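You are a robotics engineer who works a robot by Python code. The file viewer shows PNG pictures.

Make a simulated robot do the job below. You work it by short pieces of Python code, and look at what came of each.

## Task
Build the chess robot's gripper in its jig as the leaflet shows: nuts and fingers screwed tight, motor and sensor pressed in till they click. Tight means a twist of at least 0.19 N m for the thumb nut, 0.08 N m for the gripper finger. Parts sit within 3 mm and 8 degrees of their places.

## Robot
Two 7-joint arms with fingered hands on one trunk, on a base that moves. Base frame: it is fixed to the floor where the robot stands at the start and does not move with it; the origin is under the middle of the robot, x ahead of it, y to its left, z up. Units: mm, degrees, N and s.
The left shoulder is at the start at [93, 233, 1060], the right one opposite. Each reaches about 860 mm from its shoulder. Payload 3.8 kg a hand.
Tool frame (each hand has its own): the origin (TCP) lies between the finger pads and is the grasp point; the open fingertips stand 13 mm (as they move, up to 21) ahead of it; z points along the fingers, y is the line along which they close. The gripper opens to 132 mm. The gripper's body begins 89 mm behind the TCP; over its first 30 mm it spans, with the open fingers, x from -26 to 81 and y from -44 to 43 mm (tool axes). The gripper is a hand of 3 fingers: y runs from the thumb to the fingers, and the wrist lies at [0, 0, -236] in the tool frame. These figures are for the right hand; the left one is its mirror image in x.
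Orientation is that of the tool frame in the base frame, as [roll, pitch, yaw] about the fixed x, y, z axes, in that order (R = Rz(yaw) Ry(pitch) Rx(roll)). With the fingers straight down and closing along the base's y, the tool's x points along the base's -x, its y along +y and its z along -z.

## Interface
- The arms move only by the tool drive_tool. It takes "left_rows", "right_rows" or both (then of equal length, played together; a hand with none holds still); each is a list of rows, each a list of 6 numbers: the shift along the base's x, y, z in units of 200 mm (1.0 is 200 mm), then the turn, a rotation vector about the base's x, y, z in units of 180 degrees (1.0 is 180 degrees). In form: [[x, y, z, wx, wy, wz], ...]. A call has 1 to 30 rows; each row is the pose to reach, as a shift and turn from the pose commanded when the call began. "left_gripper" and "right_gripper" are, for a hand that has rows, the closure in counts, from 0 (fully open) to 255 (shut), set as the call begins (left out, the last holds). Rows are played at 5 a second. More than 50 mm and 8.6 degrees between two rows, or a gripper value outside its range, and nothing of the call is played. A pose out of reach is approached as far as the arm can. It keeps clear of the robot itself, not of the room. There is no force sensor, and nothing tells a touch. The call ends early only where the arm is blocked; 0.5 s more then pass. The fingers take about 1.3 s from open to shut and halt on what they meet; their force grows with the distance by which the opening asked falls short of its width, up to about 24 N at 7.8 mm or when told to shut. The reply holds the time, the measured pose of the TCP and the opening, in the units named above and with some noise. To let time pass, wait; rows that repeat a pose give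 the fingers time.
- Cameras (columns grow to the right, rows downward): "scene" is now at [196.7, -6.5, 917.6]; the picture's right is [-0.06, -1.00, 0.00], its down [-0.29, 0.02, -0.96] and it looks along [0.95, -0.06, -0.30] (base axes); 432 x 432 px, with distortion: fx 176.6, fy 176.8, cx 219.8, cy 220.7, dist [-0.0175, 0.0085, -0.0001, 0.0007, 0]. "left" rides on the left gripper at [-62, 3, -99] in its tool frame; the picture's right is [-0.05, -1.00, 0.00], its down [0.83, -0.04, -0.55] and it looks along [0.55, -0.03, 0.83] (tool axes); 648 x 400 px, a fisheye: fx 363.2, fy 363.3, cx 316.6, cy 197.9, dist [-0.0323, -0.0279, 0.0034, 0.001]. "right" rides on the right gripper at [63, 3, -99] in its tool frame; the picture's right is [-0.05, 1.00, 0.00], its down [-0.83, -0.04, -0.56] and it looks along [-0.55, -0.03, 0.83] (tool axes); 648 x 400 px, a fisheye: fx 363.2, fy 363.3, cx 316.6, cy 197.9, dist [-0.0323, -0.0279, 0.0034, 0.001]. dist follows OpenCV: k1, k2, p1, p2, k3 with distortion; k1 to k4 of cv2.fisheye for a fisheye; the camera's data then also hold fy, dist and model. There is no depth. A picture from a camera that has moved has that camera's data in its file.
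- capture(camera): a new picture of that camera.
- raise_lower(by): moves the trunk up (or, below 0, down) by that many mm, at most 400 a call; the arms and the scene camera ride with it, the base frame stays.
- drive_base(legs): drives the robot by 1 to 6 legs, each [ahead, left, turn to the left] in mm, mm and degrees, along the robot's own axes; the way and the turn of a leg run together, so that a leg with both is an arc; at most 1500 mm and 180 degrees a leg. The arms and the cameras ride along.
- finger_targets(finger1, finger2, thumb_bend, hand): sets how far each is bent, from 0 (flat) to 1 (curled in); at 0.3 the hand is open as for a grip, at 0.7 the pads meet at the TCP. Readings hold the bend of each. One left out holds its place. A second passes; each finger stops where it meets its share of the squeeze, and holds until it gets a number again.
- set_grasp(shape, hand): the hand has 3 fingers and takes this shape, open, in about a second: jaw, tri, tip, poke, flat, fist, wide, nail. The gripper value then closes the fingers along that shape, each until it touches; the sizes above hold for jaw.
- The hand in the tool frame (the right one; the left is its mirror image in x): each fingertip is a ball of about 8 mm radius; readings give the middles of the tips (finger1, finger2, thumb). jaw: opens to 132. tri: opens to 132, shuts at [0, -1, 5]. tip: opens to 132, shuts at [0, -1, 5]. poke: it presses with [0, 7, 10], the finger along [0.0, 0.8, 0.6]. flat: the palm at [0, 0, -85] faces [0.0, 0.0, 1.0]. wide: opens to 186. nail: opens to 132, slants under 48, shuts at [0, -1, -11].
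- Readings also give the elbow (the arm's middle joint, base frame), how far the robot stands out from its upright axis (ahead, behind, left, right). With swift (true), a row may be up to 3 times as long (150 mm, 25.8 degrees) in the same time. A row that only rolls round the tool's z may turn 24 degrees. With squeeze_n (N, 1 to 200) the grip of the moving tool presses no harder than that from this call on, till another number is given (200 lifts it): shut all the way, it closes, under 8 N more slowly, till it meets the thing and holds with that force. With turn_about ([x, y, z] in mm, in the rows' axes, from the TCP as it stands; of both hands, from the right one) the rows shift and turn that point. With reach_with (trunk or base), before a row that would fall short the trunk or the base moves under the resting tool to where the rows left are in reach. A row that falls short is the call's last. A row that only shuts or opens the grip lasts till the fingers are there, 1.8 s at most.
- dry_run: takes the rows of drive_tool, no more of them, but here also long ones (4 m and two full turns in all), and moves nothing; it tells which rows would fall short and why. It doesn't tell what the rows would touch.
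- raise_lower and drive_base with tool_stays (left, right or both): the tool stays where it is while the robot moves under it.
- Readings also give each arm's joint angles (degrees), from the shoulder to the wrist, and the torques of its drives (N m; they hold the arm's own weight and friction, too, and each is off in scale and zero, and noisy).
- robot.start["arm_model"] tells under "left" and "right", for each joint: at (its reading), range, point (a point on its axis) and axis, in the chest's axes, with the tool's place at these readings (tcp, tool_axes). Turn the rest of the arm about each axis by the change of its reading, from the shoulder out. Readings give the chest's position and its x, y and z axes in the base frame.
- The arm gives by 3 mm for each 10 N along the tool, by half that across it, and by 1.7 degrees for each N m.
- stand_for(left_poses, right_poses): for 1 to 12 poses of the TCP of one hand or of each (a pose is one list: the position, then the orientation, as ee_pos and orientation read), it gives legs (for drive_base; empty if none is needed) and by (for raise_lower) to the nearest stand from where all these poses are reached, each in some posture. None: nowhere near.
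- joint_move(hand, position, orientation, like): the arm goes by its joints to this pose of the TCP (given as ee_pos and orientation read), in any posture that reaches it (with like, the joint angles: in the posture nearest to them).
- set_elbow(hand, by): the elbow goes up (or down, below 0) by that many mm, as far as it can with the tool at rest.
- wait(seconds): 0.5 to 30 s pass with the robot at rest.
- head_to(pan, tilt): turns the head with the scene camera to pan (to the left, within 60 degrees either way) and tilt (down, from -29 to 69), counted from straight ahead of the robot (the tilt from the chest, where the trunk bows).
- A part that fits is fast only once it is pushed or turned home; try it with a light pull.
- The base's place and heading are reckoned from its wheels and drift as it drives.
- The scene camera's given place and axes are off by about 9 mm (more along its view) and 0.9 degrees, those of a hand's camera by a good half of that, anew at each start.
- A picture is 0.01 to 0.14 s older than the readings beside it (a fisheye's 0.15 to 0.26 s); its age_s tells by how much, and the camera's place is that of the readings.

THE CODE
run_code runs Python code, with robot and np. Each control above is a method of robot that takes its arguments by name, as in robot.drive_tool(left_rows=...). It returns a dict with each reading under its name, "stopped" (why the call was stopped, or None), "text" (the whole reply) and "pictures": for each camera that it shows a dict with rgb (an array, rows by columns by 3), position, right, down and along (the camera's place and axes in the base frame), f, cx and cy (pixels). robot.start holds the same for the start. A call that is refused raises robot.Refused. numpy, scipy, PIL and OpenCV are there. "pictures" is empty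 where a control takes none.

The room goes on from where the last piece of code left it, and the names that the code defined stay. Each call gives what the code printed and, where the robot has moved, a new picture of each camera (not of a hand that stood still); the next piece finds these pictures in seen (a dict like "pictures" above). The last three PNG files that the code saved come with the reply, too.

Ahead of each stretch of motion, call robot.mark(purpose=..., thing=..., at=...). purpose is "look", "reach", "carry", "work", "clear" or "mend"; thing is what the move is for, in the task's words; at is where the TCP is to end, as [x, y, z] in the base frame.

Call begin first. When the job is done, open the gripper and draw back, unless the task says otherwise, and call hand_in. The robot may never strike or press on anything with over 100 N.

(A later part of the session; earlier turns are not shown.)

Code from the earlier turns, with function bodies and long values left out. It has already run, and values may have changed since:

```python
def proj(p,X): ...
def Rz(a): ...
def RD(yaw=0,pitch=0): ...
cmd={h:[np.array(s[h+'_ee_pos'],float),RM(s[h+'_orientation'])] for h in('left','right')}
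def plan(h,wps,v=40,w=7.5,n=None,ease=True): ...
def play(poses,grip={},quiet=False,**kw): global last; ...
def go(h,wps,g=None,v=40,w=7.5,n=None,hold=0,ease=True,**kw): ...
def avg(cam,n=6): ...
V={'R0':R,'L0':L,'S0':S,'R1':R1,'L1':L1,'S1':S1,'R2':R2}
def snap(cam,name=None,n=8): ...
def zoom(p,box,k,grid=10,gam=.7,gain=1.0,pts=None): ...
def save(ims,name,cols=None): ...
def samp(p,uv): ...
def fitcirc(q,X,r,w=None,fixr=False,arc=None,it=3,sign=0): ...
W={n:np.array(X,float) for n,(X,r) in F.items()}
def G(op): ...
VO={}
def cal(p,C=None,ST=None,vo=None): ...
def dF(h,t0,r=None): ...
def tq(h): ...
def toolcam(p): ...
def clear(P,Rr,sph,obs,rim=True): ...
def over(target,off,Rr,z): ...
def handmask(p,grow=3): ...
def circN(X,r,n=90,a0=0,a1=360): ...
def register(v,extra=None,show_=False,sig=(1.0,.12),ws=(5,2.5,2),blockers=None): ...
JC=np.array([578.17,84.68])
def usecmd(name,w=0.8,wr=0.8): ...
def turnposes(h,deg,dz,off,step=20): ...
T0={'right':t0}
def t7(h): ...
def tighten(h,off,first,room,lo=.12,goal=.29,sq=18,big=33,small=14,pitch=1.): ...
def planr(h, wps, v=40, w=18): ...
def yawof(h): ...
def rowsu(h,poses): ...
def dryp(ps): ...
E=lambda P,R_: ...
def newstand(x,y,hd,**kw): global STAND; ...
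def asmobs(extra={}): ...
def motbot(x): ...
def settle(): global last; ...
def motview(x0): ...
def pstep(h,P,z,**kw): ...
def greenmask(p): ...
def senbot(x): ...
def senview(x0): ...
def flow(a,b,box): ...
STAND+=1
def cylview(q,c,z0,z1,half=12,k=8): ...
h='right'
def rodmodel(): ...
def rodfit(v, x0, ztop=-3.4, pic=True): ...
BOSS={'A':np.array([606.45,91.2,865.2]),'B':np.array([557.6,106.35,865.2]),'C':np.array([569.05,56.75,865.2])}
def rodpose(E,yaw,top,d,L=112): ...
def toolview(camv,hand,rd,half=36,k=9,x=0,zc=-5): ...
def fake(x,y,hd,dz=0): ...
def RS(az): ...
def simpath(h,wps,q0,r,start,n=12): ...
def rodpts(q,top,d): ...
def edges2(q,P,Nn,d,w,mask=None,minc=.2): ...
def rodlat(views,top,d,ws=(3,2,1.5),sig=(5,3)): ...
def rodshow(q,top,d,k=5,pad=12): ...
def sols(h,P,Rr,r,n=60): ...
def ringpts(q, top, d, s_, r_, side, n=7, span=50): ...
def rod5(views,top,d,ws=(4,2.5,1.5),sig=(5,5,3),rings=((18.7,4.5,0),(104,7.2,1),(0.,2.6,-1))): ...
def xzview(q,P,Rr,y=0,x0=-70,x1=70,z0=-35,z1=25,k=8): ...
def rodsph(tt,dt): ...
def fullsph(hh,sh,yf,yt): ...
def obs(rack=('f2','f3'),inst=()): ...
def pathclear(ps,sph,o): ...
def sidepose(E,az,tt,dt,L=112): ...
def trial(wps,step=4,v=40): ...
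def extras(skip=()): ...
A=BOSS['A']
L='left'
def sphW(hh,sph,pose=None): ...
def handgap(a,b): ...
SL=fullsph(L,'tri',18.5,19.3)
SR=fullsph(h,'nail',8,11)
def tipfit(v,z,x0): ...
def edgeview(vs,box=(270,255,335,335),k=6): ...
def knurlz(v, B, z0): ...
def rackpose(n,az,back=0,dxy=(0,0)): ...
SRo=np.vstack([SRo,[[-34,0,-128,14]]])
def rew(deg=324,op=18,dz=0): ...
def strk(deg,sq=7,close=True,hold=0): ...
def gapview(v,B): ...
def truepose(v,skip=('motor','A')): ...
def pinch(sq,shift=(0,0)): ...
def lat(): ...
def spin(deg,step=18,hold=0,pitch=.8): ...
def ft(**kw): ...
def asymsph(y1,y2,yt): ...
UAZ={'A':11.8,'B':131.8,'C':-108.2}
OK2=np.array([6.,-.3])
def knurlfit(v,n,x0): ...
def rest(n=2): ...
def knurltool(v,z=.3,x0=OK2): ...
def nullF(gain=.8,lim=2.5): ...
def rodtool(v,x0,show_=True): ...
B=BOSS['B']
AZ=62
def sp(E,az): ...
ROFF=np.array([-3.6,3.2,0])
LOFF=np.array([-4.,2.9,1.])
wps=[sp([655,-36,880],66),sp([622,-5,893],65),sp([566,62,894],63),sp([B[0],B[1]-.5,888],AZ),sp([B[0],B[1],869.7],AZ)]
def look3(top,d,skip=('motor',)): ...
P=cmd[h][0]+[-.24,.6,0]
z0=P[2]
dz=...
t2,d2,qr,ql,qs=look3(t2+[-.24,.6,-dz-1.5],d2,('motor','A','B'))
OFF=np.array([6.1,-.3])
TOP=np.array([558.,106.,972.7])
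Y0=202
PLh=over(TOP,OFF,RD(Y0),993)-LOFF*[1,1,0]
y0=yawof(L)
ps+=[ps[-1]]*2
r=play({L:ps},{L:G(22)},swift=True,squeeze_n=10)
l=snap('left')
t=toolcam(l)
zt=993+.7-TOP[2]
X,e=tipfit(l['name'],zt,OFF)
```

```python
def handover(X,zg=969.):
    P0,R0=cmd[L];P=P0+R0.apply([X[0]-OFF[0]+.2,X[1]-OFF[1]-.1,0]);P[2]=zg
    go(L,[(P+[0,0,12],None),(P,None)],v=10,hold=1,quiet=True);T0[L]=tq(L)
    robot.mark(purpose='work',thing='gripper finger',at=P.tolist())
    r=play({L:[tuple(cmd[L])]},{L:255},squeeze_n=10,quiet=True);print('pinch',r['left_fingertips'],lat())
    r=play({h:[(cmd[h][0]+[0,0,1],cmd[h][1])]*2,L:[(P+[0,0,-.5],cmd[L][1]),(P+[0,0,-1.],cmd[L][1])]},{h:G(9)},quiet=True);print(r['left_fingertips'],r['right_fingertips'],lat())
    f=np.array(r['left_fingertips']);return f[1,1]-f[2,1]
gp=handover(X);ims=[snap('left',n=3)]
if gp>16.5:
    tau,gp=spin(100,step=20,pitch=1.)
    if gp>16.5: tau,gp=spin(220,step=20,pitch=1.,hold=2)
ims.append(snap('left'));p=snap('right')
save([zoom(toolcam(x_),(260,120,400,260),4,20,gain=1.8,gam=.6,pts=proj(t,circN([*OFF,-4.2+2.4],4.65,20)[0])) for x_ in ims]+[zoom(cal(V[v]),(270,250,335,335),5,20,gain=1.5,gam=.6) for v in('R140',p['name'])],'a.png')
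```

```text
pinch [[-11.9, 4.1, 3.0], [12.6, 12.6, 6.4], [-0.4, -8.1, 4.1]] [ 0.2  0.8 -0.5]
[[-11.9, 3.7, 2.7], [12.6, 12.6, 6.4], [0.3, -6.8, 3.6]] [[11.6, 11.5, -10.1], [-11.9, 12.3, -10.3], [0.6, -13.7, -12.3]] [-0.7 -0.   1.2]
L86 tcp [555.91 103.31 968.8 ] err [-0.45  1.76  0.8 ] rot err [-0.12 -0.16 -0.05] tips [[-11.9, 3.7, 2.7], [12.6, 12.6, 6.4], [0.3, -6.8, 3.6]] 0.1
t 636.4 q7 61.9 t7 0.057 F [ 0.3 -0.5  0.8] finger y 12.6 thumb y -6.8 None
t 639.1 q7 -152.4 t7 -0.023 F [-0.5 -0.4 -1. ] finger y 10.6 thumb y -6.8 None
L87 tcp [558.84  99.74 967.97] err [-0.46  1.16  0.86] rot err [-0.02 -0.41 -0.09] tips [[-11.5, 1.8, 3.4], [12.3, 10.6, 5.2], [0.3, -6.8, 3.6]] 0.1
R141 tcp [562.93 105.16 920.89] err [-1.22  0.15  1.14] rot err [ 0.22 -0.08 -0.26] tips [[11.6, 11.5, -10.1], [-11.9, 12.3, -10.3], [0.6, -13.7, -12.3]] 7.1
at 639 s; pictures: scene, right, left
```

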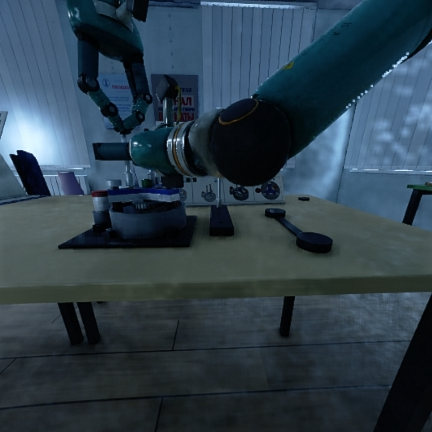

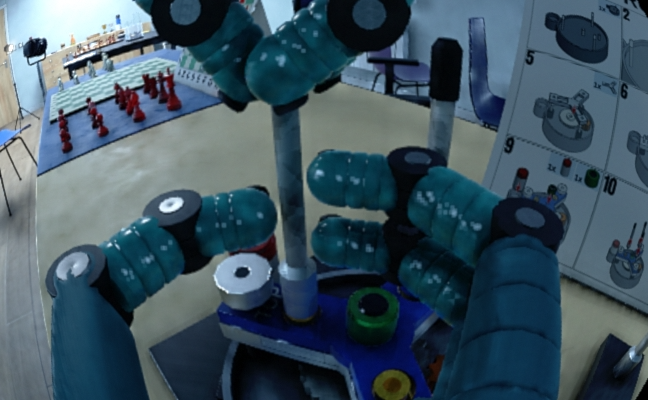

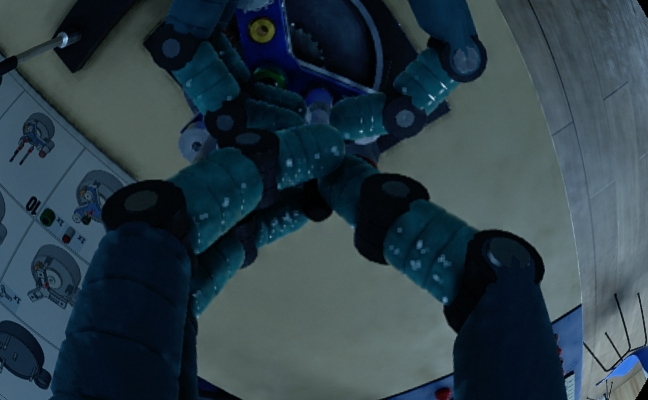

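```python
def rew2(deg=320,op=18,lift=6,hold=2):
    r=play({L:[tuple(cmd[L])]*2},{L:G(op)},quiet=True);f=np.array(r['left_fingertips'])
    assert f[1,1]>13.5 and f[2,1]<-13.5,f
    ps=turnposes(L,-deg,0,OFF,23);n=len(ps)
    ps=[(P+[0,0,lift*min(1,(i+1)/1.5,(n-1-i)/1.5)],Rr) for i,(P,Rr) in enumerate(ps)];ps+=[ps[-1]]*hold
    r=play({L:ps},quiet=True,swift=True);T0[L]=tq(L);print('rewound q7',r['left_joint angles'][6],r['left_fingertips'],r['stopped']);return ps
o_={k:(v[0],v[1],v[2],969.5) for k,v in obs(inst='A').items() if k=='FA'}
ps=turnposes(L,-320,0,OFF,23);n=len(ps);print([clear(P+LOFF+[0,0,6*min(1,(i+1)/1.5,(n-1-i)/1.5)],Rr,asymsph(17,17,18),o_,rim=False)[0] for i,(P,Rr) in enumerate(ps)],clear(cmd[L][0]+LOFF,cmd[L][1],asymsph(17,17,18),o_,rim=False))
rew2()
l=snap('left');p=snap('right');print(tipfit(l['name'],-4.4,OFF))
save([zoom(toolcam(l),(260,120,400,260),4,20,gain=1.8,gam=.6,pts=proj(t,circN([*OFF,-4.4+2.4],4.65,20)[0]))]+[zoom(cal(V[v]),(270,250,335,335),6,10,gain=1.5,gam=.6) for v in('R140','R141',p['name'])],'a.png')
```

```text
[9.5, 7.8, 13.1, 21.1, 29.8, 22.3, 15.3, 15.3, 19.4, 28.4, 37.1, 37.5, 30.1, 19.8] (6.4, 'FA')
rewound q7 160.5 [[-11.4, 17.0, 5.5], [11.8, 17.2, 4.7], [-0.3, -18.9, 3.4]] None
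L88 tcp [555.02 101.1  967.22] err [-1.34 -0.44  0.11] rot err [-0.02 -0.13  0.28] tips [[-11.4, 17.0, 5.5], [11.8, 17.2, 4.7], [-0.3, -18.9, 3.4]] 18.3
R142 tcp [563.02 105.15 920.68] err [-1.13  0.14  0.92] rot err [ 0.22 -0.06 -0.26] tips [[11.6, 11.5, -10.1], [-11.9, 12.3, -10.3], [0.6, -13.7, -12.3]] 7.1
(array([ 3.72,  0.39, -2.  ]), np.float64(0.047125119554892896))
at 644 s; pictures: scene, left
```

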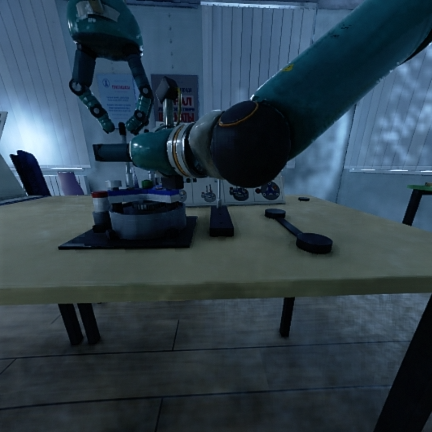

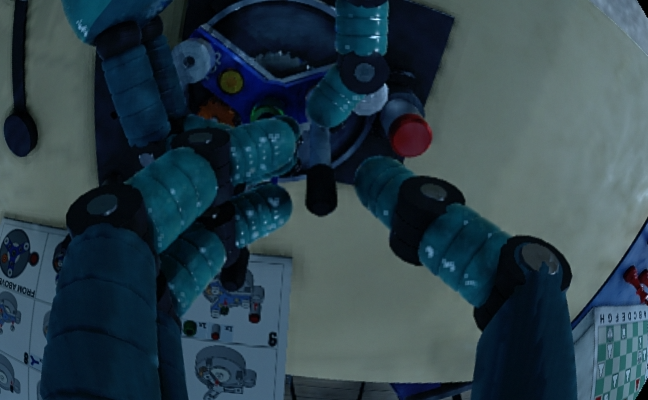

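```python
_save=save
def save(ims,name,cols=None):
    if not isinstance(ims,list): ims=[ims]
    Wd=max(i.shape[1] for i in ims);cols=min(cols or len(ims),max(1,1850//Wd));_save(ims,name,cols)
save([zoom(cal(V[v]),(270,250,335,335),7,10,gain=1.7,gam=.6) for v in('R140','R141','R142')],'a.png')
save([zoom(toolcam(V[v]),(260,120,400,260),4,20,gain=1.8,gam=.6,pts=proj(t,circN([*OFF,-4.4+2.4],4.65,20)[0])) for v in('L86','L87','L88')],'b.png')
s=snap('scene');VO[s['name']]=VO['S68'].copy();register(s['name'],sig=(3,.1),ws=(3,2,1.5))
save([cylview(cal(s),B,855,985,half=14,k=7),cylview(cal(V['S69']),B,855,985,half=14,k=7)],'c.png')
```

```text
S70
S70 reg [-3.26  0.7   0.21 -0.   -0.02  0.01] n 133 med px 0.26
at 644 s; pictures: a.png, b.png, c.png
```

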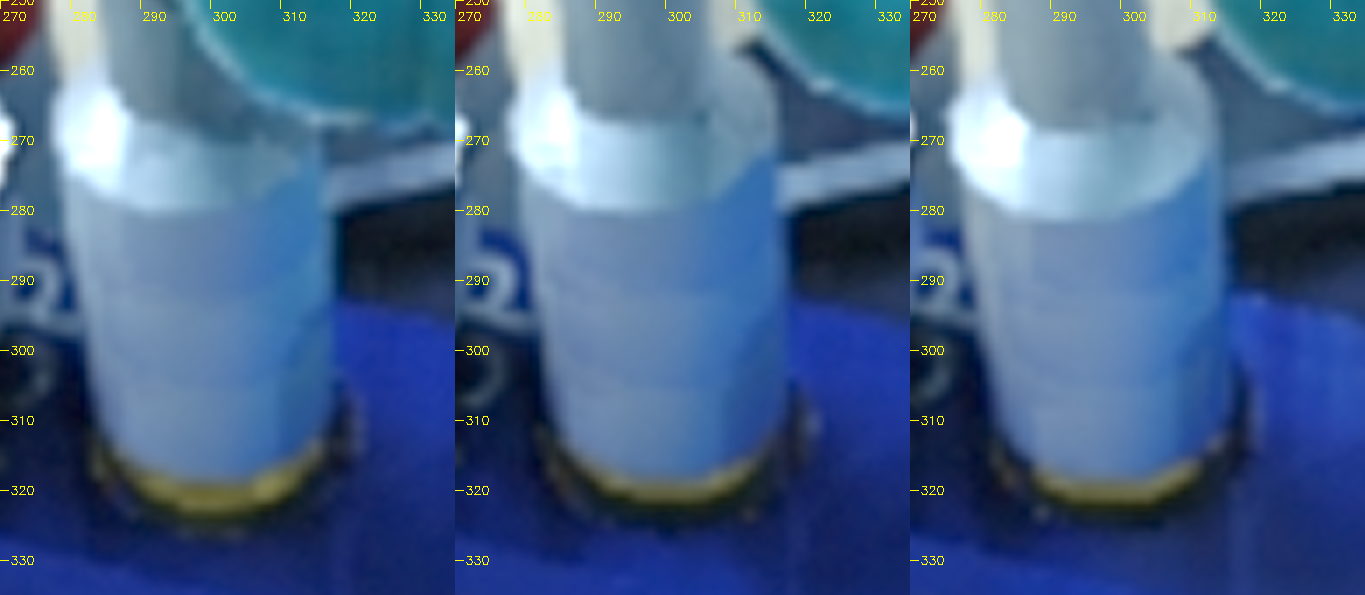

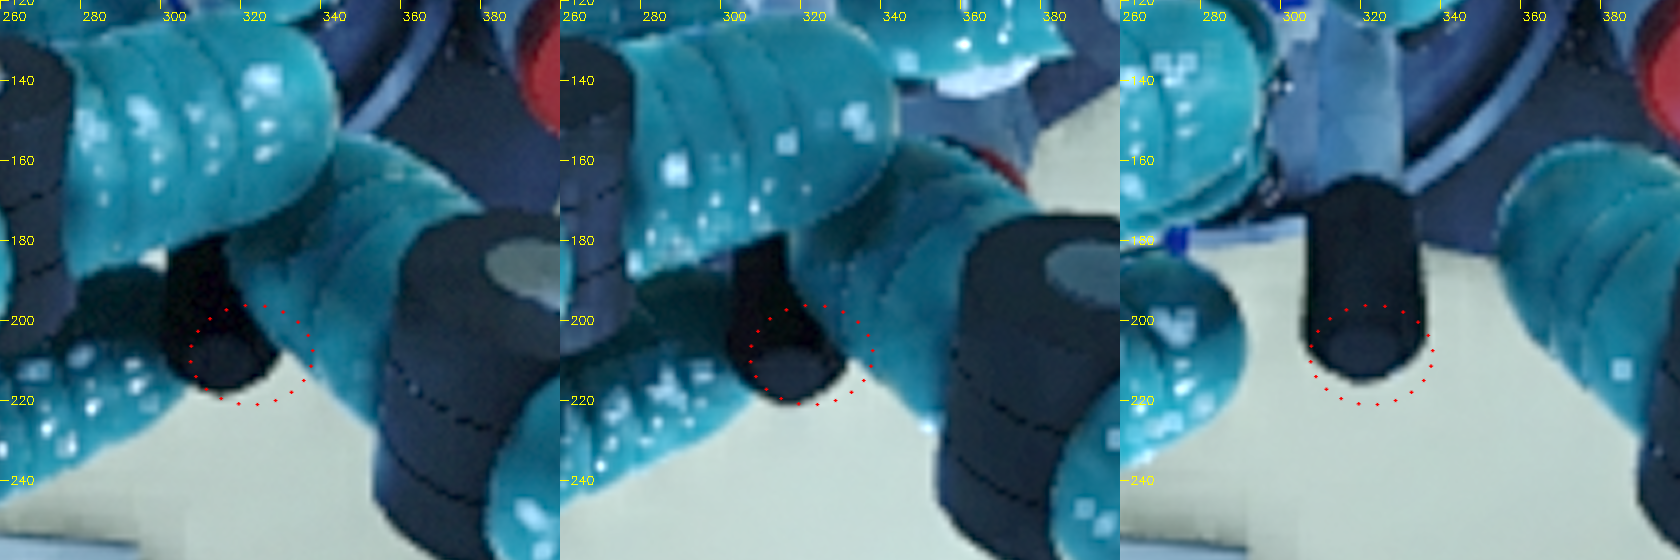

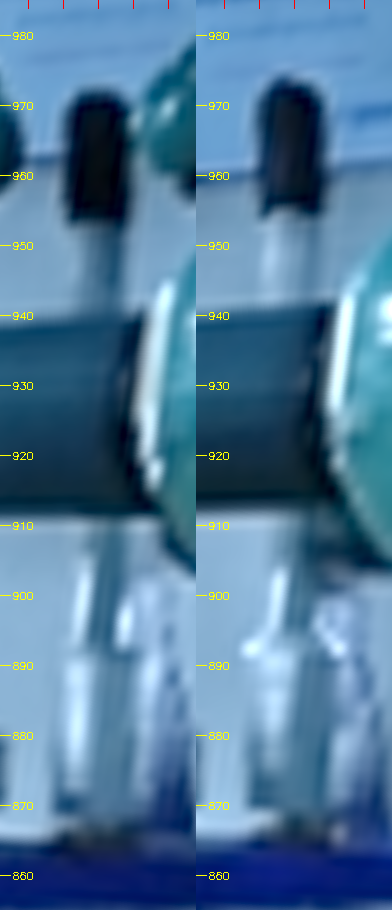

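```python
def pinchat(X,sq=9):
    # pinch the tip where it stands; return the nominal pose so that the stroke can drift back to it
    P0,R0=cmd[L];d=R0.apply([X[0]-OFF[0],X[1]-OFF[1],0]);d*=min(1,2.5/max(np.linalg.norm(d),1e-6))
    r=play({L:[(P0+d,R0)]*3},{L:255},squeeze_n=sq,quiet=True);f=np.array(r['left_fingertips']);print('pinch',f[1,1],f[2,1],'shift',d);return d
def strokeposes(deg,d,step=20,back=.7):
    ps=turnposes(L,deg,deg/360,OFF,step);return [(P-d*back*min(1,(i+1)/3),Rr) for i,(P,Rr) in enumerate(ps)]
def rackpose(n,az,back=0):
    Rr=RS(az);return np.array([W[n][0],W[n][1],901.])-Rr.apply([52,-.6,-3.7+back])-[-1.2,1.4,0],Rr
P0,R0=cmd[h];AZ3=58;pre=rackpose('f3',AZ3,30)
psR=plan(h,[(P0+R0.apply([3,0,-38]),R0),([575,-5,930],RS(61)),([660,-58,905],RS(AZ3)),pre],n=16);psR+=[psR[-1]]*2
print(pre[0],[clear(P_+ROFF,R_,SRo,obs(rack=('f3',),inst='AB')) for P_,R_ in psR])
if dryp({h:psR}):
    robot.mark(purpose='work',thing='gripper finger',at=cmd[L][0].tolist())
    d=pinchat([4.1,.4]);psL=strokeposes(320,d);psL+=[psL[-1]]*(18-len(psL));print([handgap(sphW(L,SL,a),sphW(h,SRo,b)) for a,b in zip(psL,psR)][:5])
    r=play({h:psR,L:psL},{h:G(22)},swift=True);print(r['left_fingertips'],t7(L),lat())
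    p=snap('right');l=snap('left');o2=rodtool(p['name'],[52,-.6,26.3])
    save([o2[1],zoom(toolcam(l),(260,120,400,260),4,20,gain=1.8,gam=.6,pts=proj(t,circN([*OFF,-4.4+2.4],4.65,20)[0]))],'a.png')
```

```text
[709.62 -52.09 849.  ] [(11.5, 'FB'), (19.2, 'nutC'), (21.5, 'nutC'), (25.0, 'nutC'), (31.0, 'nutC'), (43.7, 'nutC'), (48.5, 'nutC'), (51.7, 'nutC'), (56.7, 'nutC'), (64.8, 'nutC'), (64.4, 'f3'), (54.4, 'f3'), (44.7, 'f3'), (36.6, 'f3'), (30.2, 'f3'), (28.2, 'f3'), (28.2, 'f3'), (28.2, 'f3')]
every row is in reach
pinch 10.8 -12.2 shift [-1.59 -1.4   0.  ]
[14.4, 18.6, 32.2, 44.7, 62.1]
t 649.0 stopped None
  right [709.2, -50.4, 849.4] [15.9, -89.8, -138.0] open 22.2 q [115.5, 62.8, -119.9, 108.3, -63.3, -50.0, -114.6] err [-0.42  1.69  0.4 ]
  left [557.9, 99.7, 966.6] [179.8, 0.0, 62.2] open 0.2 q [125.3, 62.0, -66.5, 98.5, -74.3, 102.8, -152.0] err [-0.92  1.54  0.38]
[[-12.2, 3.5, 2.6], [11.9, 10.8, 5.7], [-0.2, -7.9, 4.2]] -0.022999999999999993 [ 0.4 -0.1 -2.7]
R143 tcp [709.44 -50.86 849.63] err [-0.18  1.23  0.63] rot err [ 0.07 -0.14 -0.27] tips [[12.4, 18.1, -11.5], [-12.3, 19.4, -11.0], [-0.2, -20.4, -13.1]] 22.2
L89 tcp [556.39  99.26 967.16] err [-2.44  1.11  0.94] rot err [-0.11 -0.35  0.27] tips [[-12.2, 3.5, 2.6], [11.9, 10.8, 5.7], [-0.2, -7.9, 4.2]] 0.2
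R143 [51.51  0.84 26.66 -0.    1.  ] n 77 med 0.2
at 649 s; pictures: scene, right, left, a.png
```

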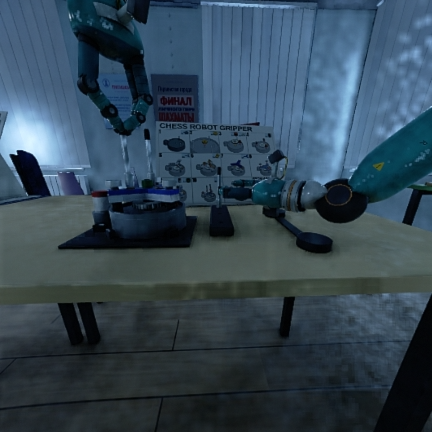

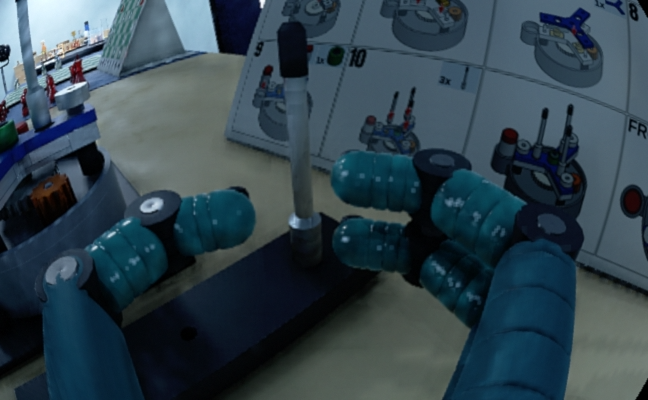

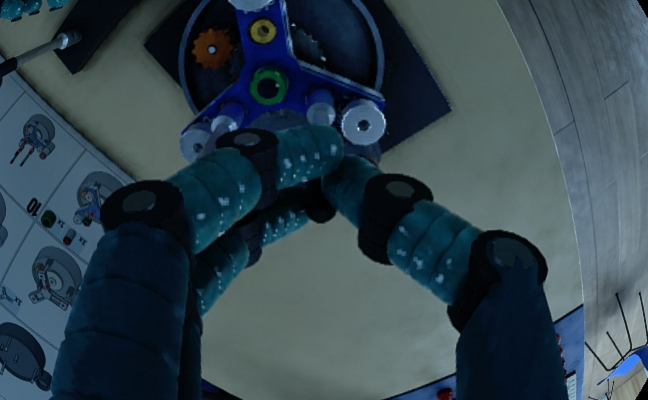

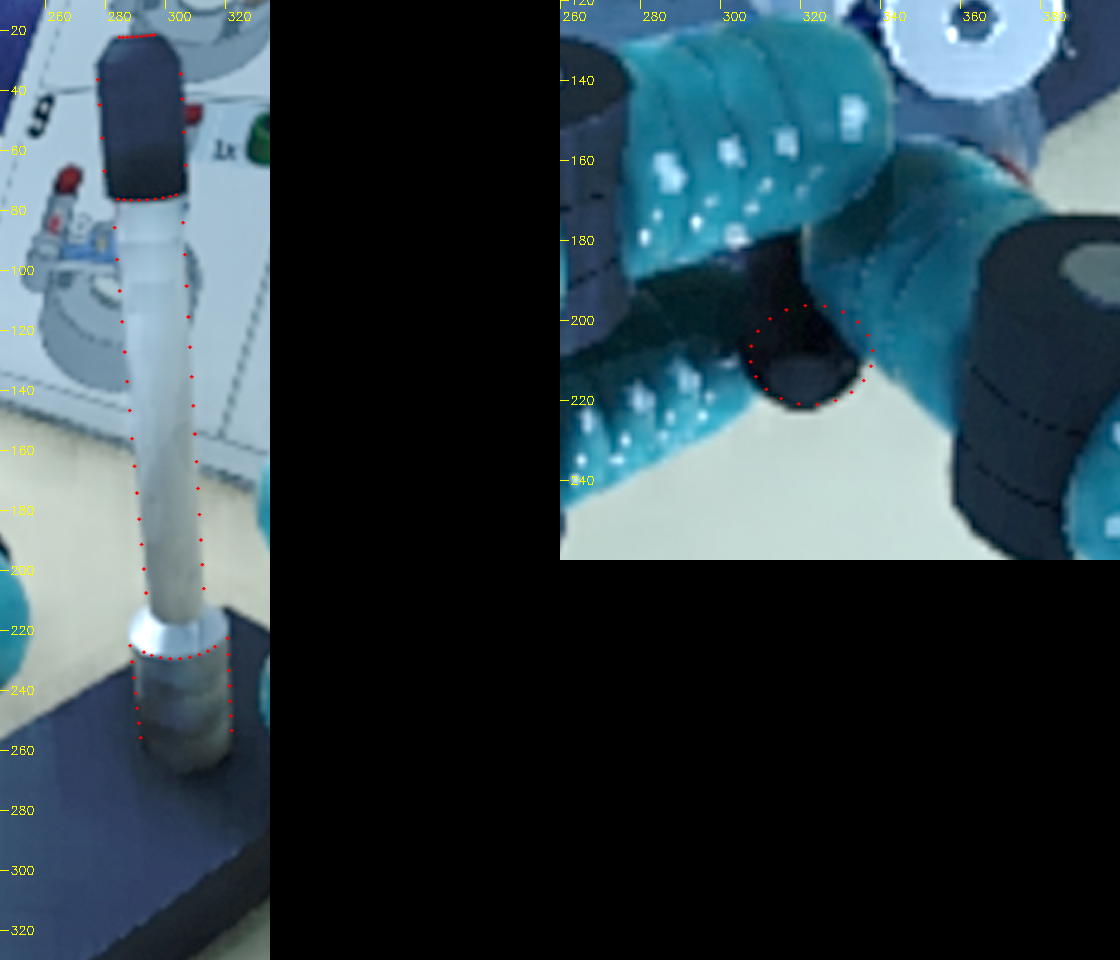

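```python
def tipnow(z=-4.4,x0=None,arc=(-85,85),n=3):
    p=avg('left',n);p['stand']=STAND;t=toolcam(p);x0=OFF if x0 is None else x0;best=None
    for dx in(-1.5,0,1.5):
        X,r_,e=fitcirc(t,[x0[0]+dx,x0[1],z+2.4],4.6,arc=arc,w=1.6,fixr=True,it=4)
        c=samp(t,proj(t,np.array([X+[3.2,0,0],X+[5.8,0,0]]))[None])[0].mean(1);sc=e-.02*min(c[1]-c[0],10)
        if best is None or sc<best[0]: best=(sc,X,e)
    return best[1],best[2],p
rew2();X,e,p0=tipnow();print(X,e)
d=pinchat(X if e<.15 else OFF);psL=strokeposes(320,d);psL+=[psL[-1]]
r=play({L:psL},quiet=True,swift=True);print(r['left_fingertips'],t7(L),lat())
X1,e,p1=tipnow(arc=(-50,50));print(X1,e)
rew2();X,e,p2=tipnow();print(X,e)
s=snap('scene');VO[s['name']]=VO['S70'].copy();register(s['name'],sig=(3,.1),ws=(3,2,1.5))
save([zoom(toolcam(x_),(260,120,400,260),4,20,gain=1.8,gam=.6,pts=proj(t,circN([*OFF,-4.4+2.4],4.65,20)[0])) for x_ in(p0,p1,p2)],'a.png')
save([cylview(cal(s),B,855,985,half=14,k=7),cylview(cal(s),A,855,985,half=14,k=7)],'c.png')
```

```text
rewound q7 160.3 [[-11.6, 17.0, 6.1], [12.3, 16.5, 6.3], [-0.2, -17.4, 3.7]] None
[ 4.53 -0.69 -2.  ] 0.07245859287244194
pinch 9.8 -9.4 shift [-1.61 -0.23 -0.  ]
[[-12.3, 4.3, 4.3], [11.5, 9.2, 6.1], [-0.1, -9.4, 3.2]] 0.017000000000000015 [ 0.2  0.1 -2.7]
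[ 6.65 -1.07 -2.  ] 0.07851025641525233
rewound q7 160.5 [[-11.8, 16.2, 5.2], [12.2, 17.1, 4.5], [-0.2, -18.1, 4.2]] None
[ 4.78 -0.49 -2.  ] 0.06431126939356607
S71
S71 reg [-3.63  0.5   0.35 -0.01 -0.02  0.01] n 127 med px 0.27
at 663 s; pictures: scene, left, a.png, c.png
```

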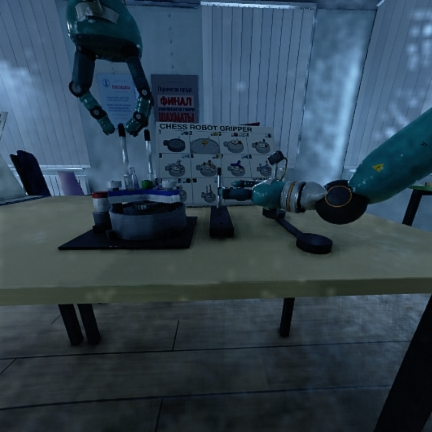

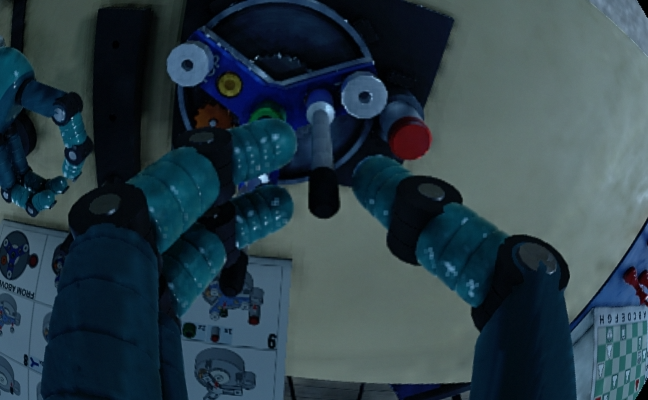

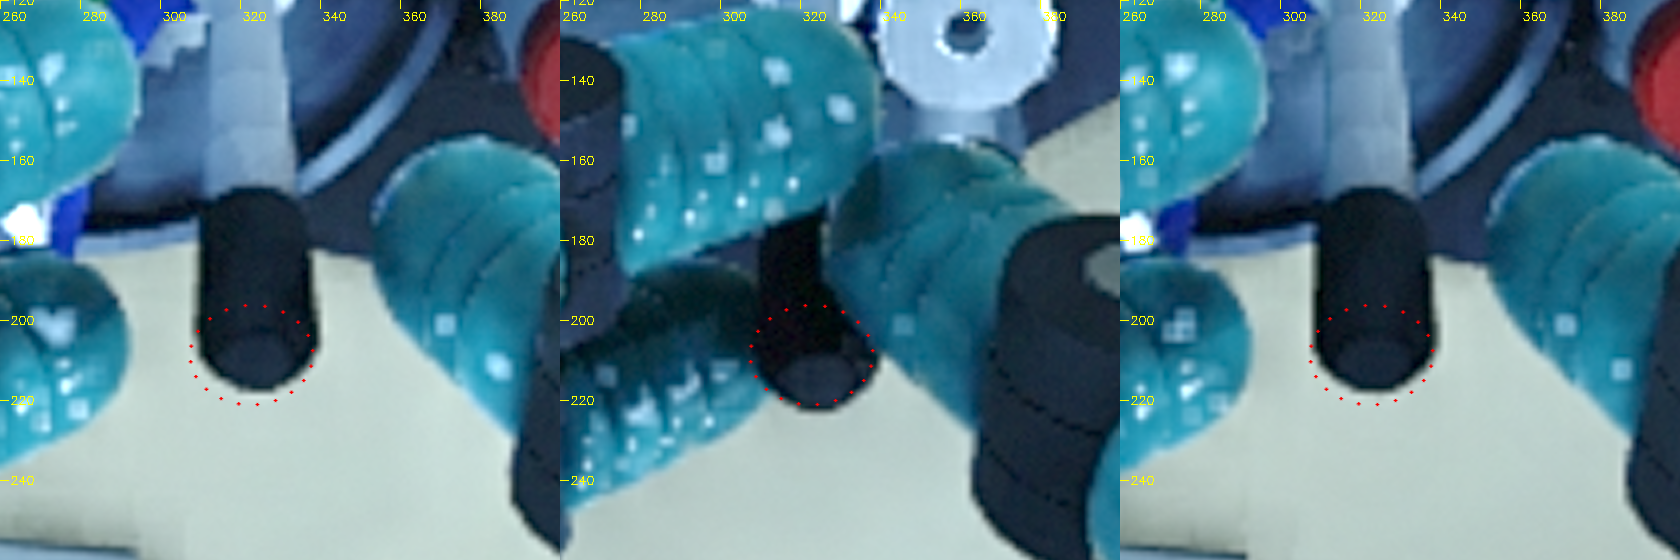

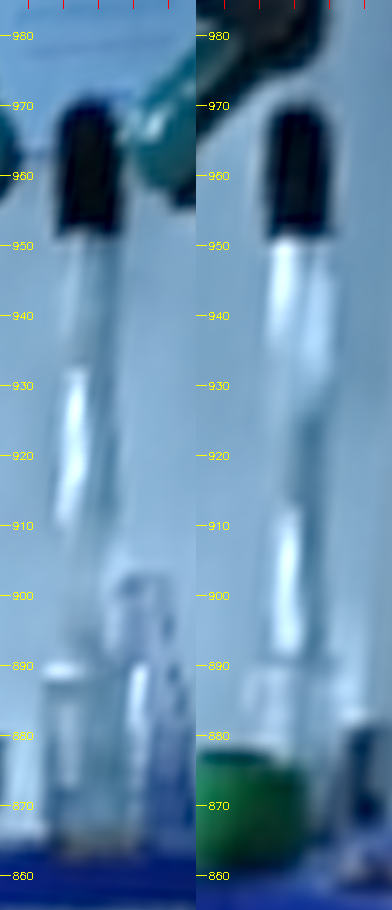

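```python
def rundown(X,first=140,room=318,step=20,sq=12):
    d=pinchat(X,sq);play({L:strokeposes(first,d)},quiet=True,swift=True);tot=first
    Xp,e,p_=tipnow(arc=(-50,50));print(tot,'t7 %.3f'%t7(L),lat(),Xp,e);X0=Xp.copy();pics=[p_];tp=t7(L)
    while tot+step<=room:
        tau,gp=spin(step,step=20,pitch=1.);tot+=step
        Xp,e,p_=tipnow(x0=Xp,arc=(-50,50));print('   ',tot,Xp,e)
        if tau>.085 or (tau>.05 and tp>.05) or gp<16 or (e<.15 and abs(Xp[0]-X0[0])>1.3): return True,pics+[p_]
        tp=tau
    return False,pics+[p_]
seated,pics=rundown(X);print(seated)
save([zoom(toolcam(x_),(260,120,400,260),4,20,gain=1.8,gam=.6,pts=proj(t,circN([*OFF,-4.4+2.4],4.65,20)[0])) for x_ in pics],'a.png')
```

```text
pinch 11.0 -8.5 shift [-1.3  -0.31 -0.  ]
140 t7 -0.023 [ 0.1  0.2 -0.6] [ 6.13  0.99 -2.  ] 0.11053134885072823
t 667.2 q7 2.9 t7 0.067 F [ 0.1  0.4 -1.7] finger y 11.0 thumb y -8.2 None
    160 [ 6.92  0.61 -2.  ] 0.050772174319395624
t 667.9 q7 -16.7 t7 0.047 F [ 1.7  0.6 -1.7] finger y 9.9 thumb y -8.2 None
    180 [ 8.07 -0.44 -2.  ] 0.04722566022123414
True
at 668 s; pictures: scene, left, a.png
```

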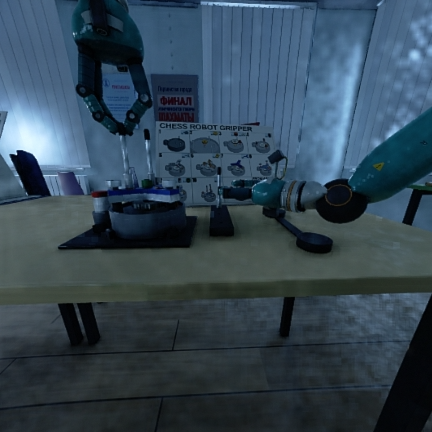

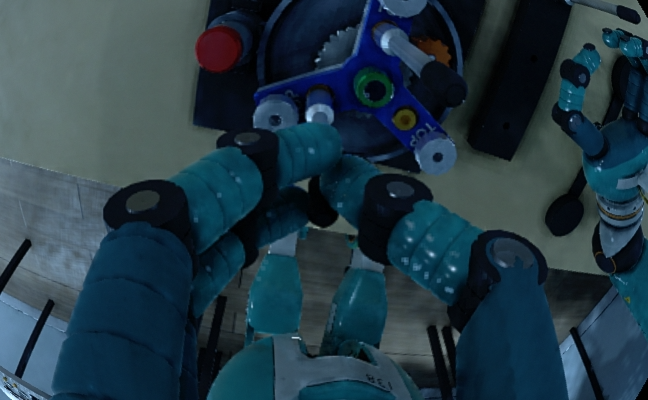

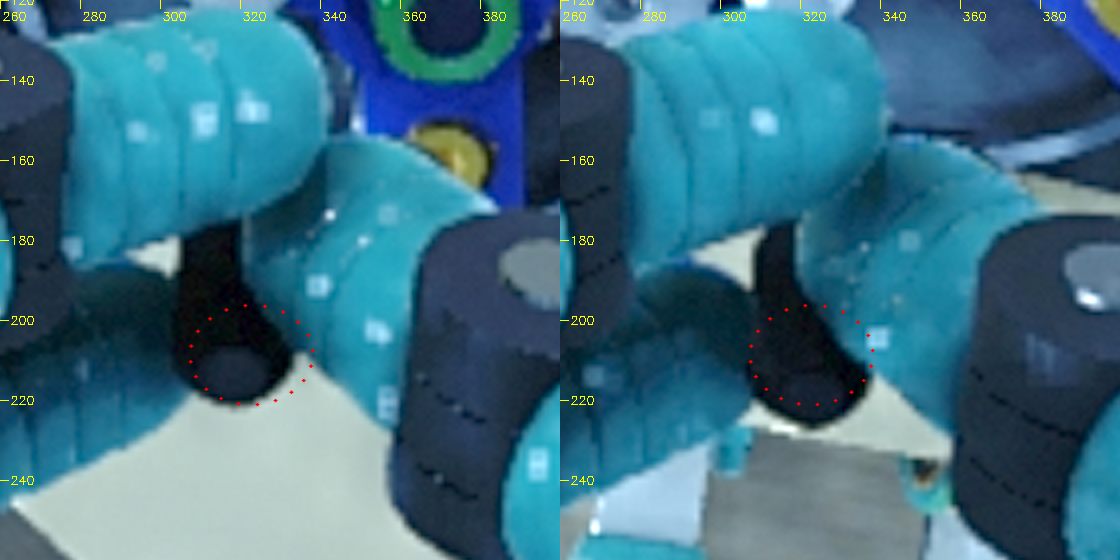

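```python
def tobase(n,inst,psi=3,extra=0):
    yw=UAZ[n]-psi;y0=yawof(L);dy=(yw-y0)%360
    if dy>270: dy-=360
    dy+=extra
    P=over(BOSS[n],OK2,RD(yw),906)-LOFF;N=max(2,int(np.ceil(abs(dy)/22)))
    ps=turnposes(L,-dy,0,OFF,abs(dy)/N+1e-6);ps=[(P_+[0,0,7*min(1,(i+1)/1.5,(N-1-i)/1.5)],R_) for i,(P_,R_) in enumerate(ps)]
    sv=cmd[L];cmd[L]=list(ps[-1]);ps+=plan(L,[(P+[0,0,35],RD(yw)),(P,RD(yw))],v=16);cmd[L]=sv;ps+=[ps[-1]]*2
    o={k:((v[0],v[1],v[2],969.5) if k in('FA','FB','FC') else v) for k,v in obs(rack=(),inst=inst).items()}
    c=[clear(P_+LOFF,R_,asymsph(45,23,24),o) for P_,R_ in ps];print(dy,c);return ps,min(a[0] for a in c)
ps,c=tobase('B','A')
if c>2 and dryp({L:ps}):
    robot.mark(purpose='reach',thing='gripper finger',at=[ps[-1][0][0],ps[-1][0][1],887])
    r=ft(finger1=.48,finger2=.61,thumb_bend=.61);f=np.array(r['left_fingertips']);assert f[1,1]>17 and f[2,1]<-17
    play({L:ps},swift=True,squeeze_n=22);T0[L]=tq(L)
    l=snap('left');t=toolcam(l);e=truepose(l['name'],skip=('motor','A','B'));zt=cmd[L][0][2]+1.-887.7;print(e,zt)
    X,er=knurltool(l['name'],zt);print(X,er)
    save([zoom(t,(200,60,440,280),4,20,gain=1.8,gam=.6,pts=proj(t,circN(X,7,24)[0]))],'a.png')
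```

```text
106.80000000000007 [(12.3, 'FA'), (10.9, 'FA'), (14.7, 'FA'), (24.4, 'FA'), (34.4, 'FA'), (33.7, 'FA'), (32.1, 'FA'), (31.8, 'FA'), (31.8, 'FA'), (23.0, 'nutB'), (19.8, 'nutB'), (19.8, 'nutB'), (19.8, 'nutB')]
every row is in reach
ft 669.2 [[-11.6, 23.6, 6.3], [12.2, 21.9, 6.1], [0.1, -24.1, 4.2]] [0.6, 0.61, 0.61] t7 -0.003 [-0.3 -0.1 -1.8] None
t 671.9 stopped None
  left [557.2, 107.9, 904.6] [-180.0, -0.1, -51.1] open 54.0 q [137.1, 65.4, -94.8, 103.2, -69.4, 82.3, 90.7] err [-1.15  0.69 -0.4 ]
L90 tcp [556.47 107.59 905.22] err [-1.88  0.38  0.22] rot err [-0.14 -0.15  0.11] tips [[-11.3, 44.1, 5.9], [11.8, 22.9, 5.5], [0.1, -24.1, 4.2]] 54.0
L90 reg [-1.67  1.98  1.64  0.33  0.28 -0.59] n 241 med px 0.26
[-2.85  1.92  1.24] 18.29999999999984
[ 4.02 -0.18 18.3 ] 0.10553938984400198
at 672 s; pictures: scene, left, a.png
```

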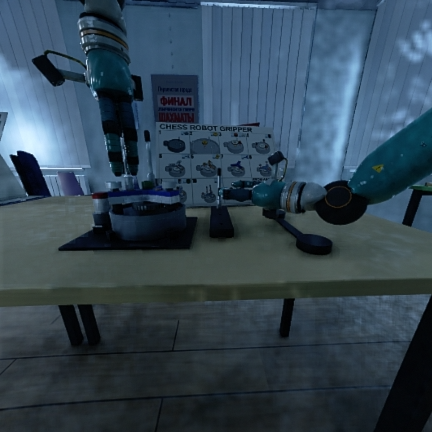

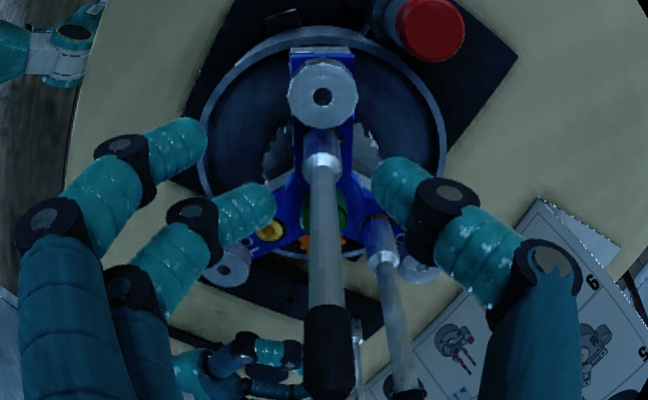

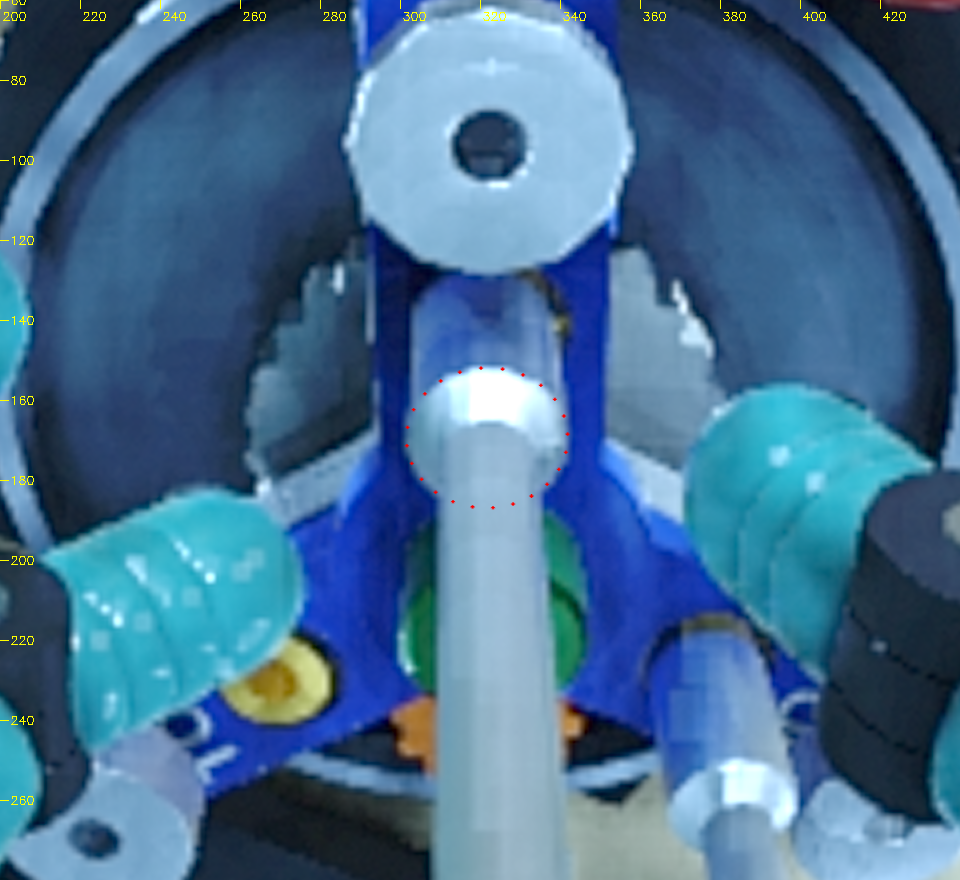

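```python
def basetwist(X,zg=886.4,first=26,room=36):
    global OFF
    P=cmd[L][0]+cmd[L][1].apply([X[0]-OK2[0],X[1]+1.8,0])
    go(L,[([P[0],P[1],893],None),([P[0],P[1],zg],None)],v=8,quiet=True,hold=1);F=lat();print('down',F)
    if np.abs(F).max()>3.5: return None
    T0[L]=tq(L);ims=[snap('left',n=3)];print(knurltool(ims[0]['name'],zg+1-887.7,[6,-1.8]))
    robot.mark(purpose='work',thing='gripper finger',at=cmd[L][0].tolist())
    ft(finger2=.8,thumb_bend=.8);nullF(gain=.9,lim=3)
    ims.append(snap('left',n=3));Xk,e=knurltool(ims[1]['name'],zg+1-887.7,[6,1.]);print(Xk,e)
    sv=OFF;OFF=np.array([6.,np.clip(Xk[1]+.7,0,4)]) if e<.2 else np.array([6,2.])
    tau,gp=spin(first,step=13,pitch=1.);v_=rest(3)
    if v_<.135 and gp>18: tau,gp=spin(room-first,step=13,pitch=1.);v_=rest(3)
    OFF=sv;ims.append(snap('left'))
    save([zoom(toolcam(x_),(250,120,400,280),4,20,gain=1.8,gam=.6,pts=proj(t,circN([*OK2,-.3],7.,24)[0])) for x_ in ims],'a.png');return v_
print(basetwist(X))
```

```text
down [-0.4 -0.   0.9]
L91 tcp [554.91 108.92 886.93] err [-0.94  1.19  0.53] rot err [-0.19 -0.1   0.14] tips [[-11.3, 44.1, 5.9], [11.8, 22.9, 5.5], [0.1, -24.1, 4.2]] 54.0
(array([ 5.23, -1.61, -0.3 ]), np.float64(0.12862683452247564))
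ft 673.9 [[-11.3, 44.1, 5.9], [11.7, 13.0, 2.1], [0.6, -10.2, 1.7]] [0.48, 0.69, 0.67] t7 -0.003 [ 4.3  3.5 -2.1] None
  eased [3. 3.] F [-0.2 -0.3 -2.7]
L92 tcp [557.71 110.18 886.22] err [-1.14 -0.55 -0.18] rot err [-0.16  0.02  0.02] tips [[-11.3, 44.1, 5.9], [11.6, 13.9, 2.3], [-0.6, -8.1, 1.5]] 38.9
[ 6.97  2.23 -0.3 ] 0.1748233907165423
t 675.7 q7 64.1 t7 0.077 F [-0.6 -0.9 -5.4] finger y 13.9 thumb y -8.1 None
  rest t7 [0.07 0.11 0.11] F [-0.6 -1.  -5.5] finger [13.9  2.3] thumb [-8.1  1.5]
t 677.7 q7 54.5 t7 0.167 F [ 0.3  0.4 -3.9] finger y 13.9 thumb y -8.1 None
  rest t7 [0.13 0.15 0.15] F [ 1.2  1.2 -3.9] finger [13.9  2.3] thumb [-8.1  1.5]
L93 tcp [562.16 110.94 886.01] err [-0.8   0.59 -0.29] rot err [-0.13  0.37  0.33] tips [[-11.3, 44.1, 5.9], [11.6, 13.9, 2.3], [-0.6, -8.1, 1.5]] 38.2
0.14033333333333334
at 679 s; pictures: scene, left, a.png
```

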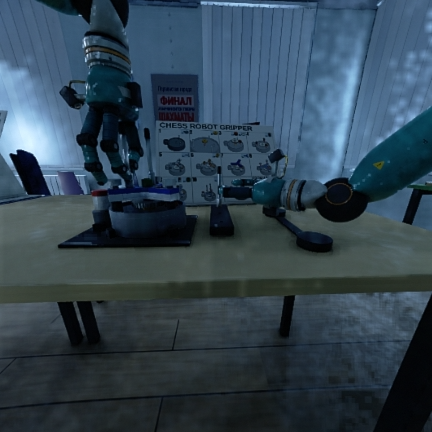

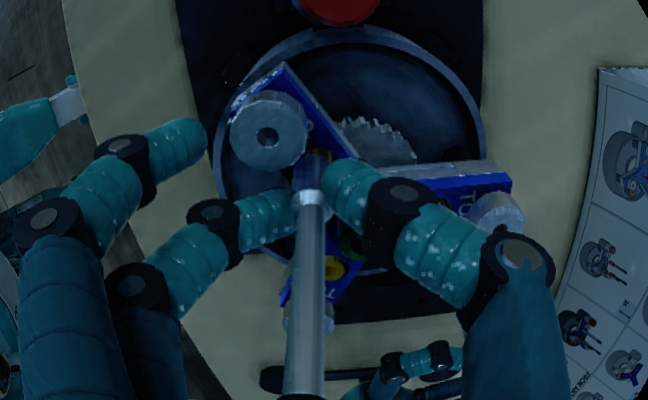

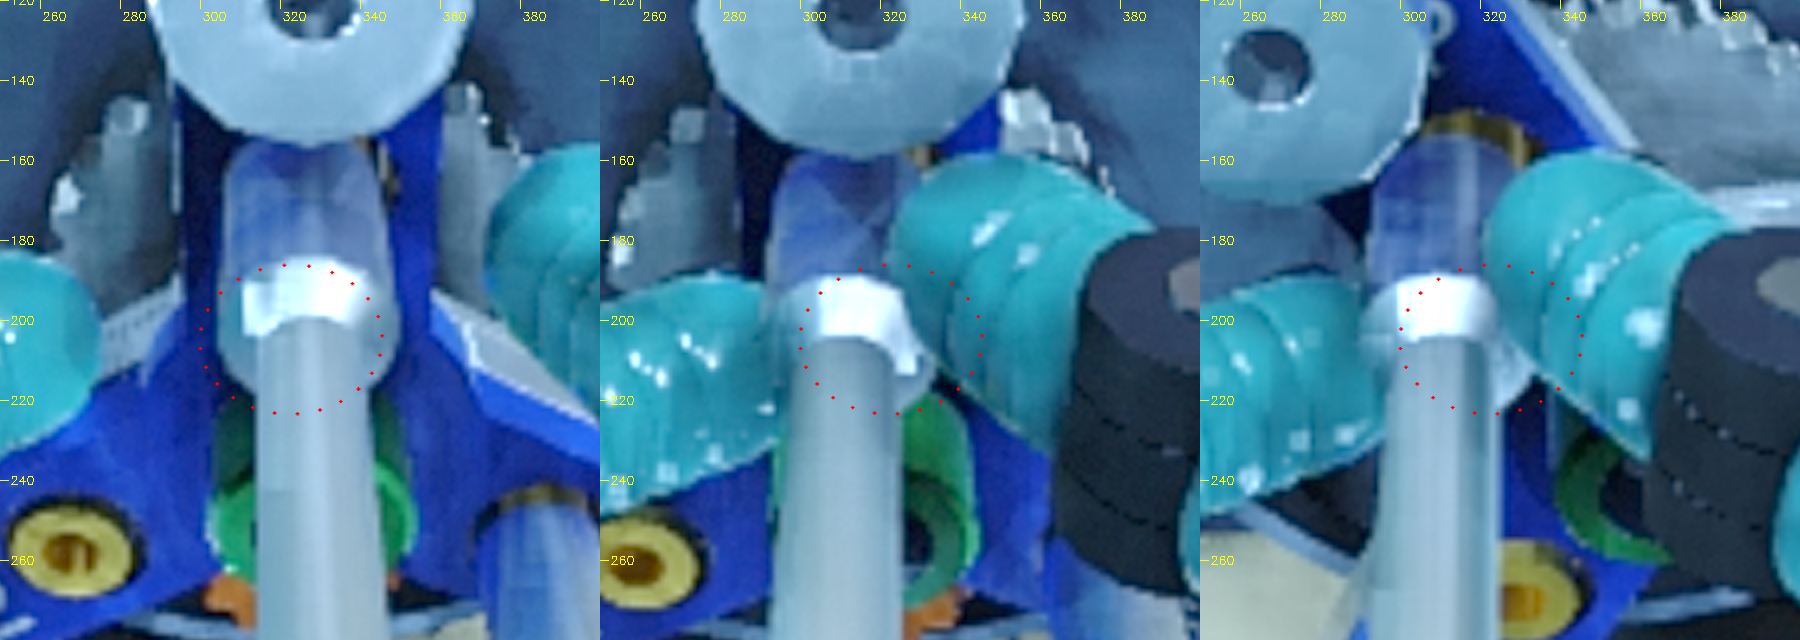

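```python
C=BOSS['C'];x2=o2[0];P0,R0=cmd[h];Pg3=P0+R0.apply([x2[0]-51.8,x2[1]+.9,x2[2]+3.0]);print(Pg3-P0)
robot.mark(purpose='clear',thing='gripper finger',at=[520,100,1000])
r=ft(finger2=.6,thumb_bend=.6);f=np.array(r['left_fingertips']);assert f[1,1]>19 and f[2,1]<-19
PLv=np.r_[(C+66*Rz(138).apply([1,0,0]))[:2],1000.]-LOFF*[1,1,0]
Pl=cmd[L][0].copy();y0=yawof(L);sh=cmd[L][1].apply([0,2,0])
up=plan(L,[(Pl+sh+[0,0,25],None),(Pl+sh+[0,0,110],None)],v=24)
sv=cmd[L];cmd[L]=list(up[-1]);rest_=planr(L,[(PLv,138-y0)],v=25,w=16);cmd[L]=sv
psL=up+rest_+[rest_[-1]]*2
def obs2(inst,rack=()): return {k:((v[0],v[1],v[2],969.5) if k in('FA','FB','FC') else v) for k,v in obs(rack=rack,inst=inst).items()}
c=[clear(P_+LOFF,R_,asymsph(45,25,25),obs2('AB')) for P_,R_ in psL];print(len(psL),c)
psR=plan(h,[(Pg3,None)],n=6);psR=psR+[psR[-1]]*(len(psL)-len(psR))
if min(a[0] for a in c)>1.5 and dryp({h:psR,L:psL}):
    robot.mark(purpose='reach',thing='gripper finger',at=Pg3.tolist())
    r=play({h:psR,L:psL},swift=True)
    p=snap('right');o3=rodtool(p['name'],[51.8,-.9,-3.7]);T0[h]=tq(h)
    l=snap('left');print(truepose(l['name'],skip=('motor','A','B')));ql=cal(l);print(fitcirc(ql,C,6.8,w=1.5))
    save([o3[1],zoom(ql,(170,0,470,320),3,0,gain=1.6,gam=.6,pts=proj(ql,np.vstack([e_[0] for e_ in extras(('motor','A','B'))])))],'a.png')
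```

```text
[17.19 24.23 -0.29]
ft 680.7 [[-11.3, 44.1, 5.9], [12.3, 24.7, 4.6], [0.0, -24.3, 4.1]] [0.48, 0.6, 0.6] t7 -0.003 [ 0.3 -0.  -0.8] None
14 [(7.6, 'FA'), (7.7, 'FA'), (7.9, 'FA'), (11.3, 'FA'), (11.3, 'FB'), (17.6, 'FB'), (22.0, 'FB'), (20.5, 'FB'), (17.5, 'FB'), (15.9, 'FB'), (19.5, 'FB'), (22.1, 'FB'), (22.1, 'FB'), (22.1, 'FB')]
every row is in reach
t 683.6 stopped None
  right [726.5, -27.3, 850.2] [18.6, -89.9, -140.7] open 22.2 q [115.2, 58.6, -118.1, 103.0, -61.8, -48.3, -113.4] err [-0.31  0.56  1.49]
  left [522.0, 99.6, 1001.7] [-179.9, -0.2, -42.0] open 55.5 q [149.2, 68.0, -93.4, 103.7, -59.7, 91.2, 101.1] err [-1.84  1.95  1.7 ]
R144 tcp [725.34 -26.41 848.94] err [-1.47  1.45  0.23] rot err [ 0.05 -0.08 -0.18] tips [[12.4, 18.1, -11.5], [-12.3, 19.4, -11.0], [-0.2, -20.4, -13.1]] 22.2
R144 [51.91 -1.1  -2.64 -0.01  0.98] n 76 med 0.22
L94 tcp [ 523.06   98.19 1000.02] err [-0.77  0.53  0.02] rot err [ 0.   -0.15 -0.04] tips [[-11.3, 44.1, 5.9], [12.3, 24.7, 4.6], [0.0, -24.3, 4.1]] 55.5
L94 reg [-3.21  3.61  2.24  0.01  0.01 -0.54] n 296 med px 0.25
[-3.62  3.05  2.23]
(array([569.13,  56.68, 865.2 ]), np.float64(6.871123310196577), np.float64(0.07413388004775978))
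at 684 s; pictures: scene, right, left, a.png
```

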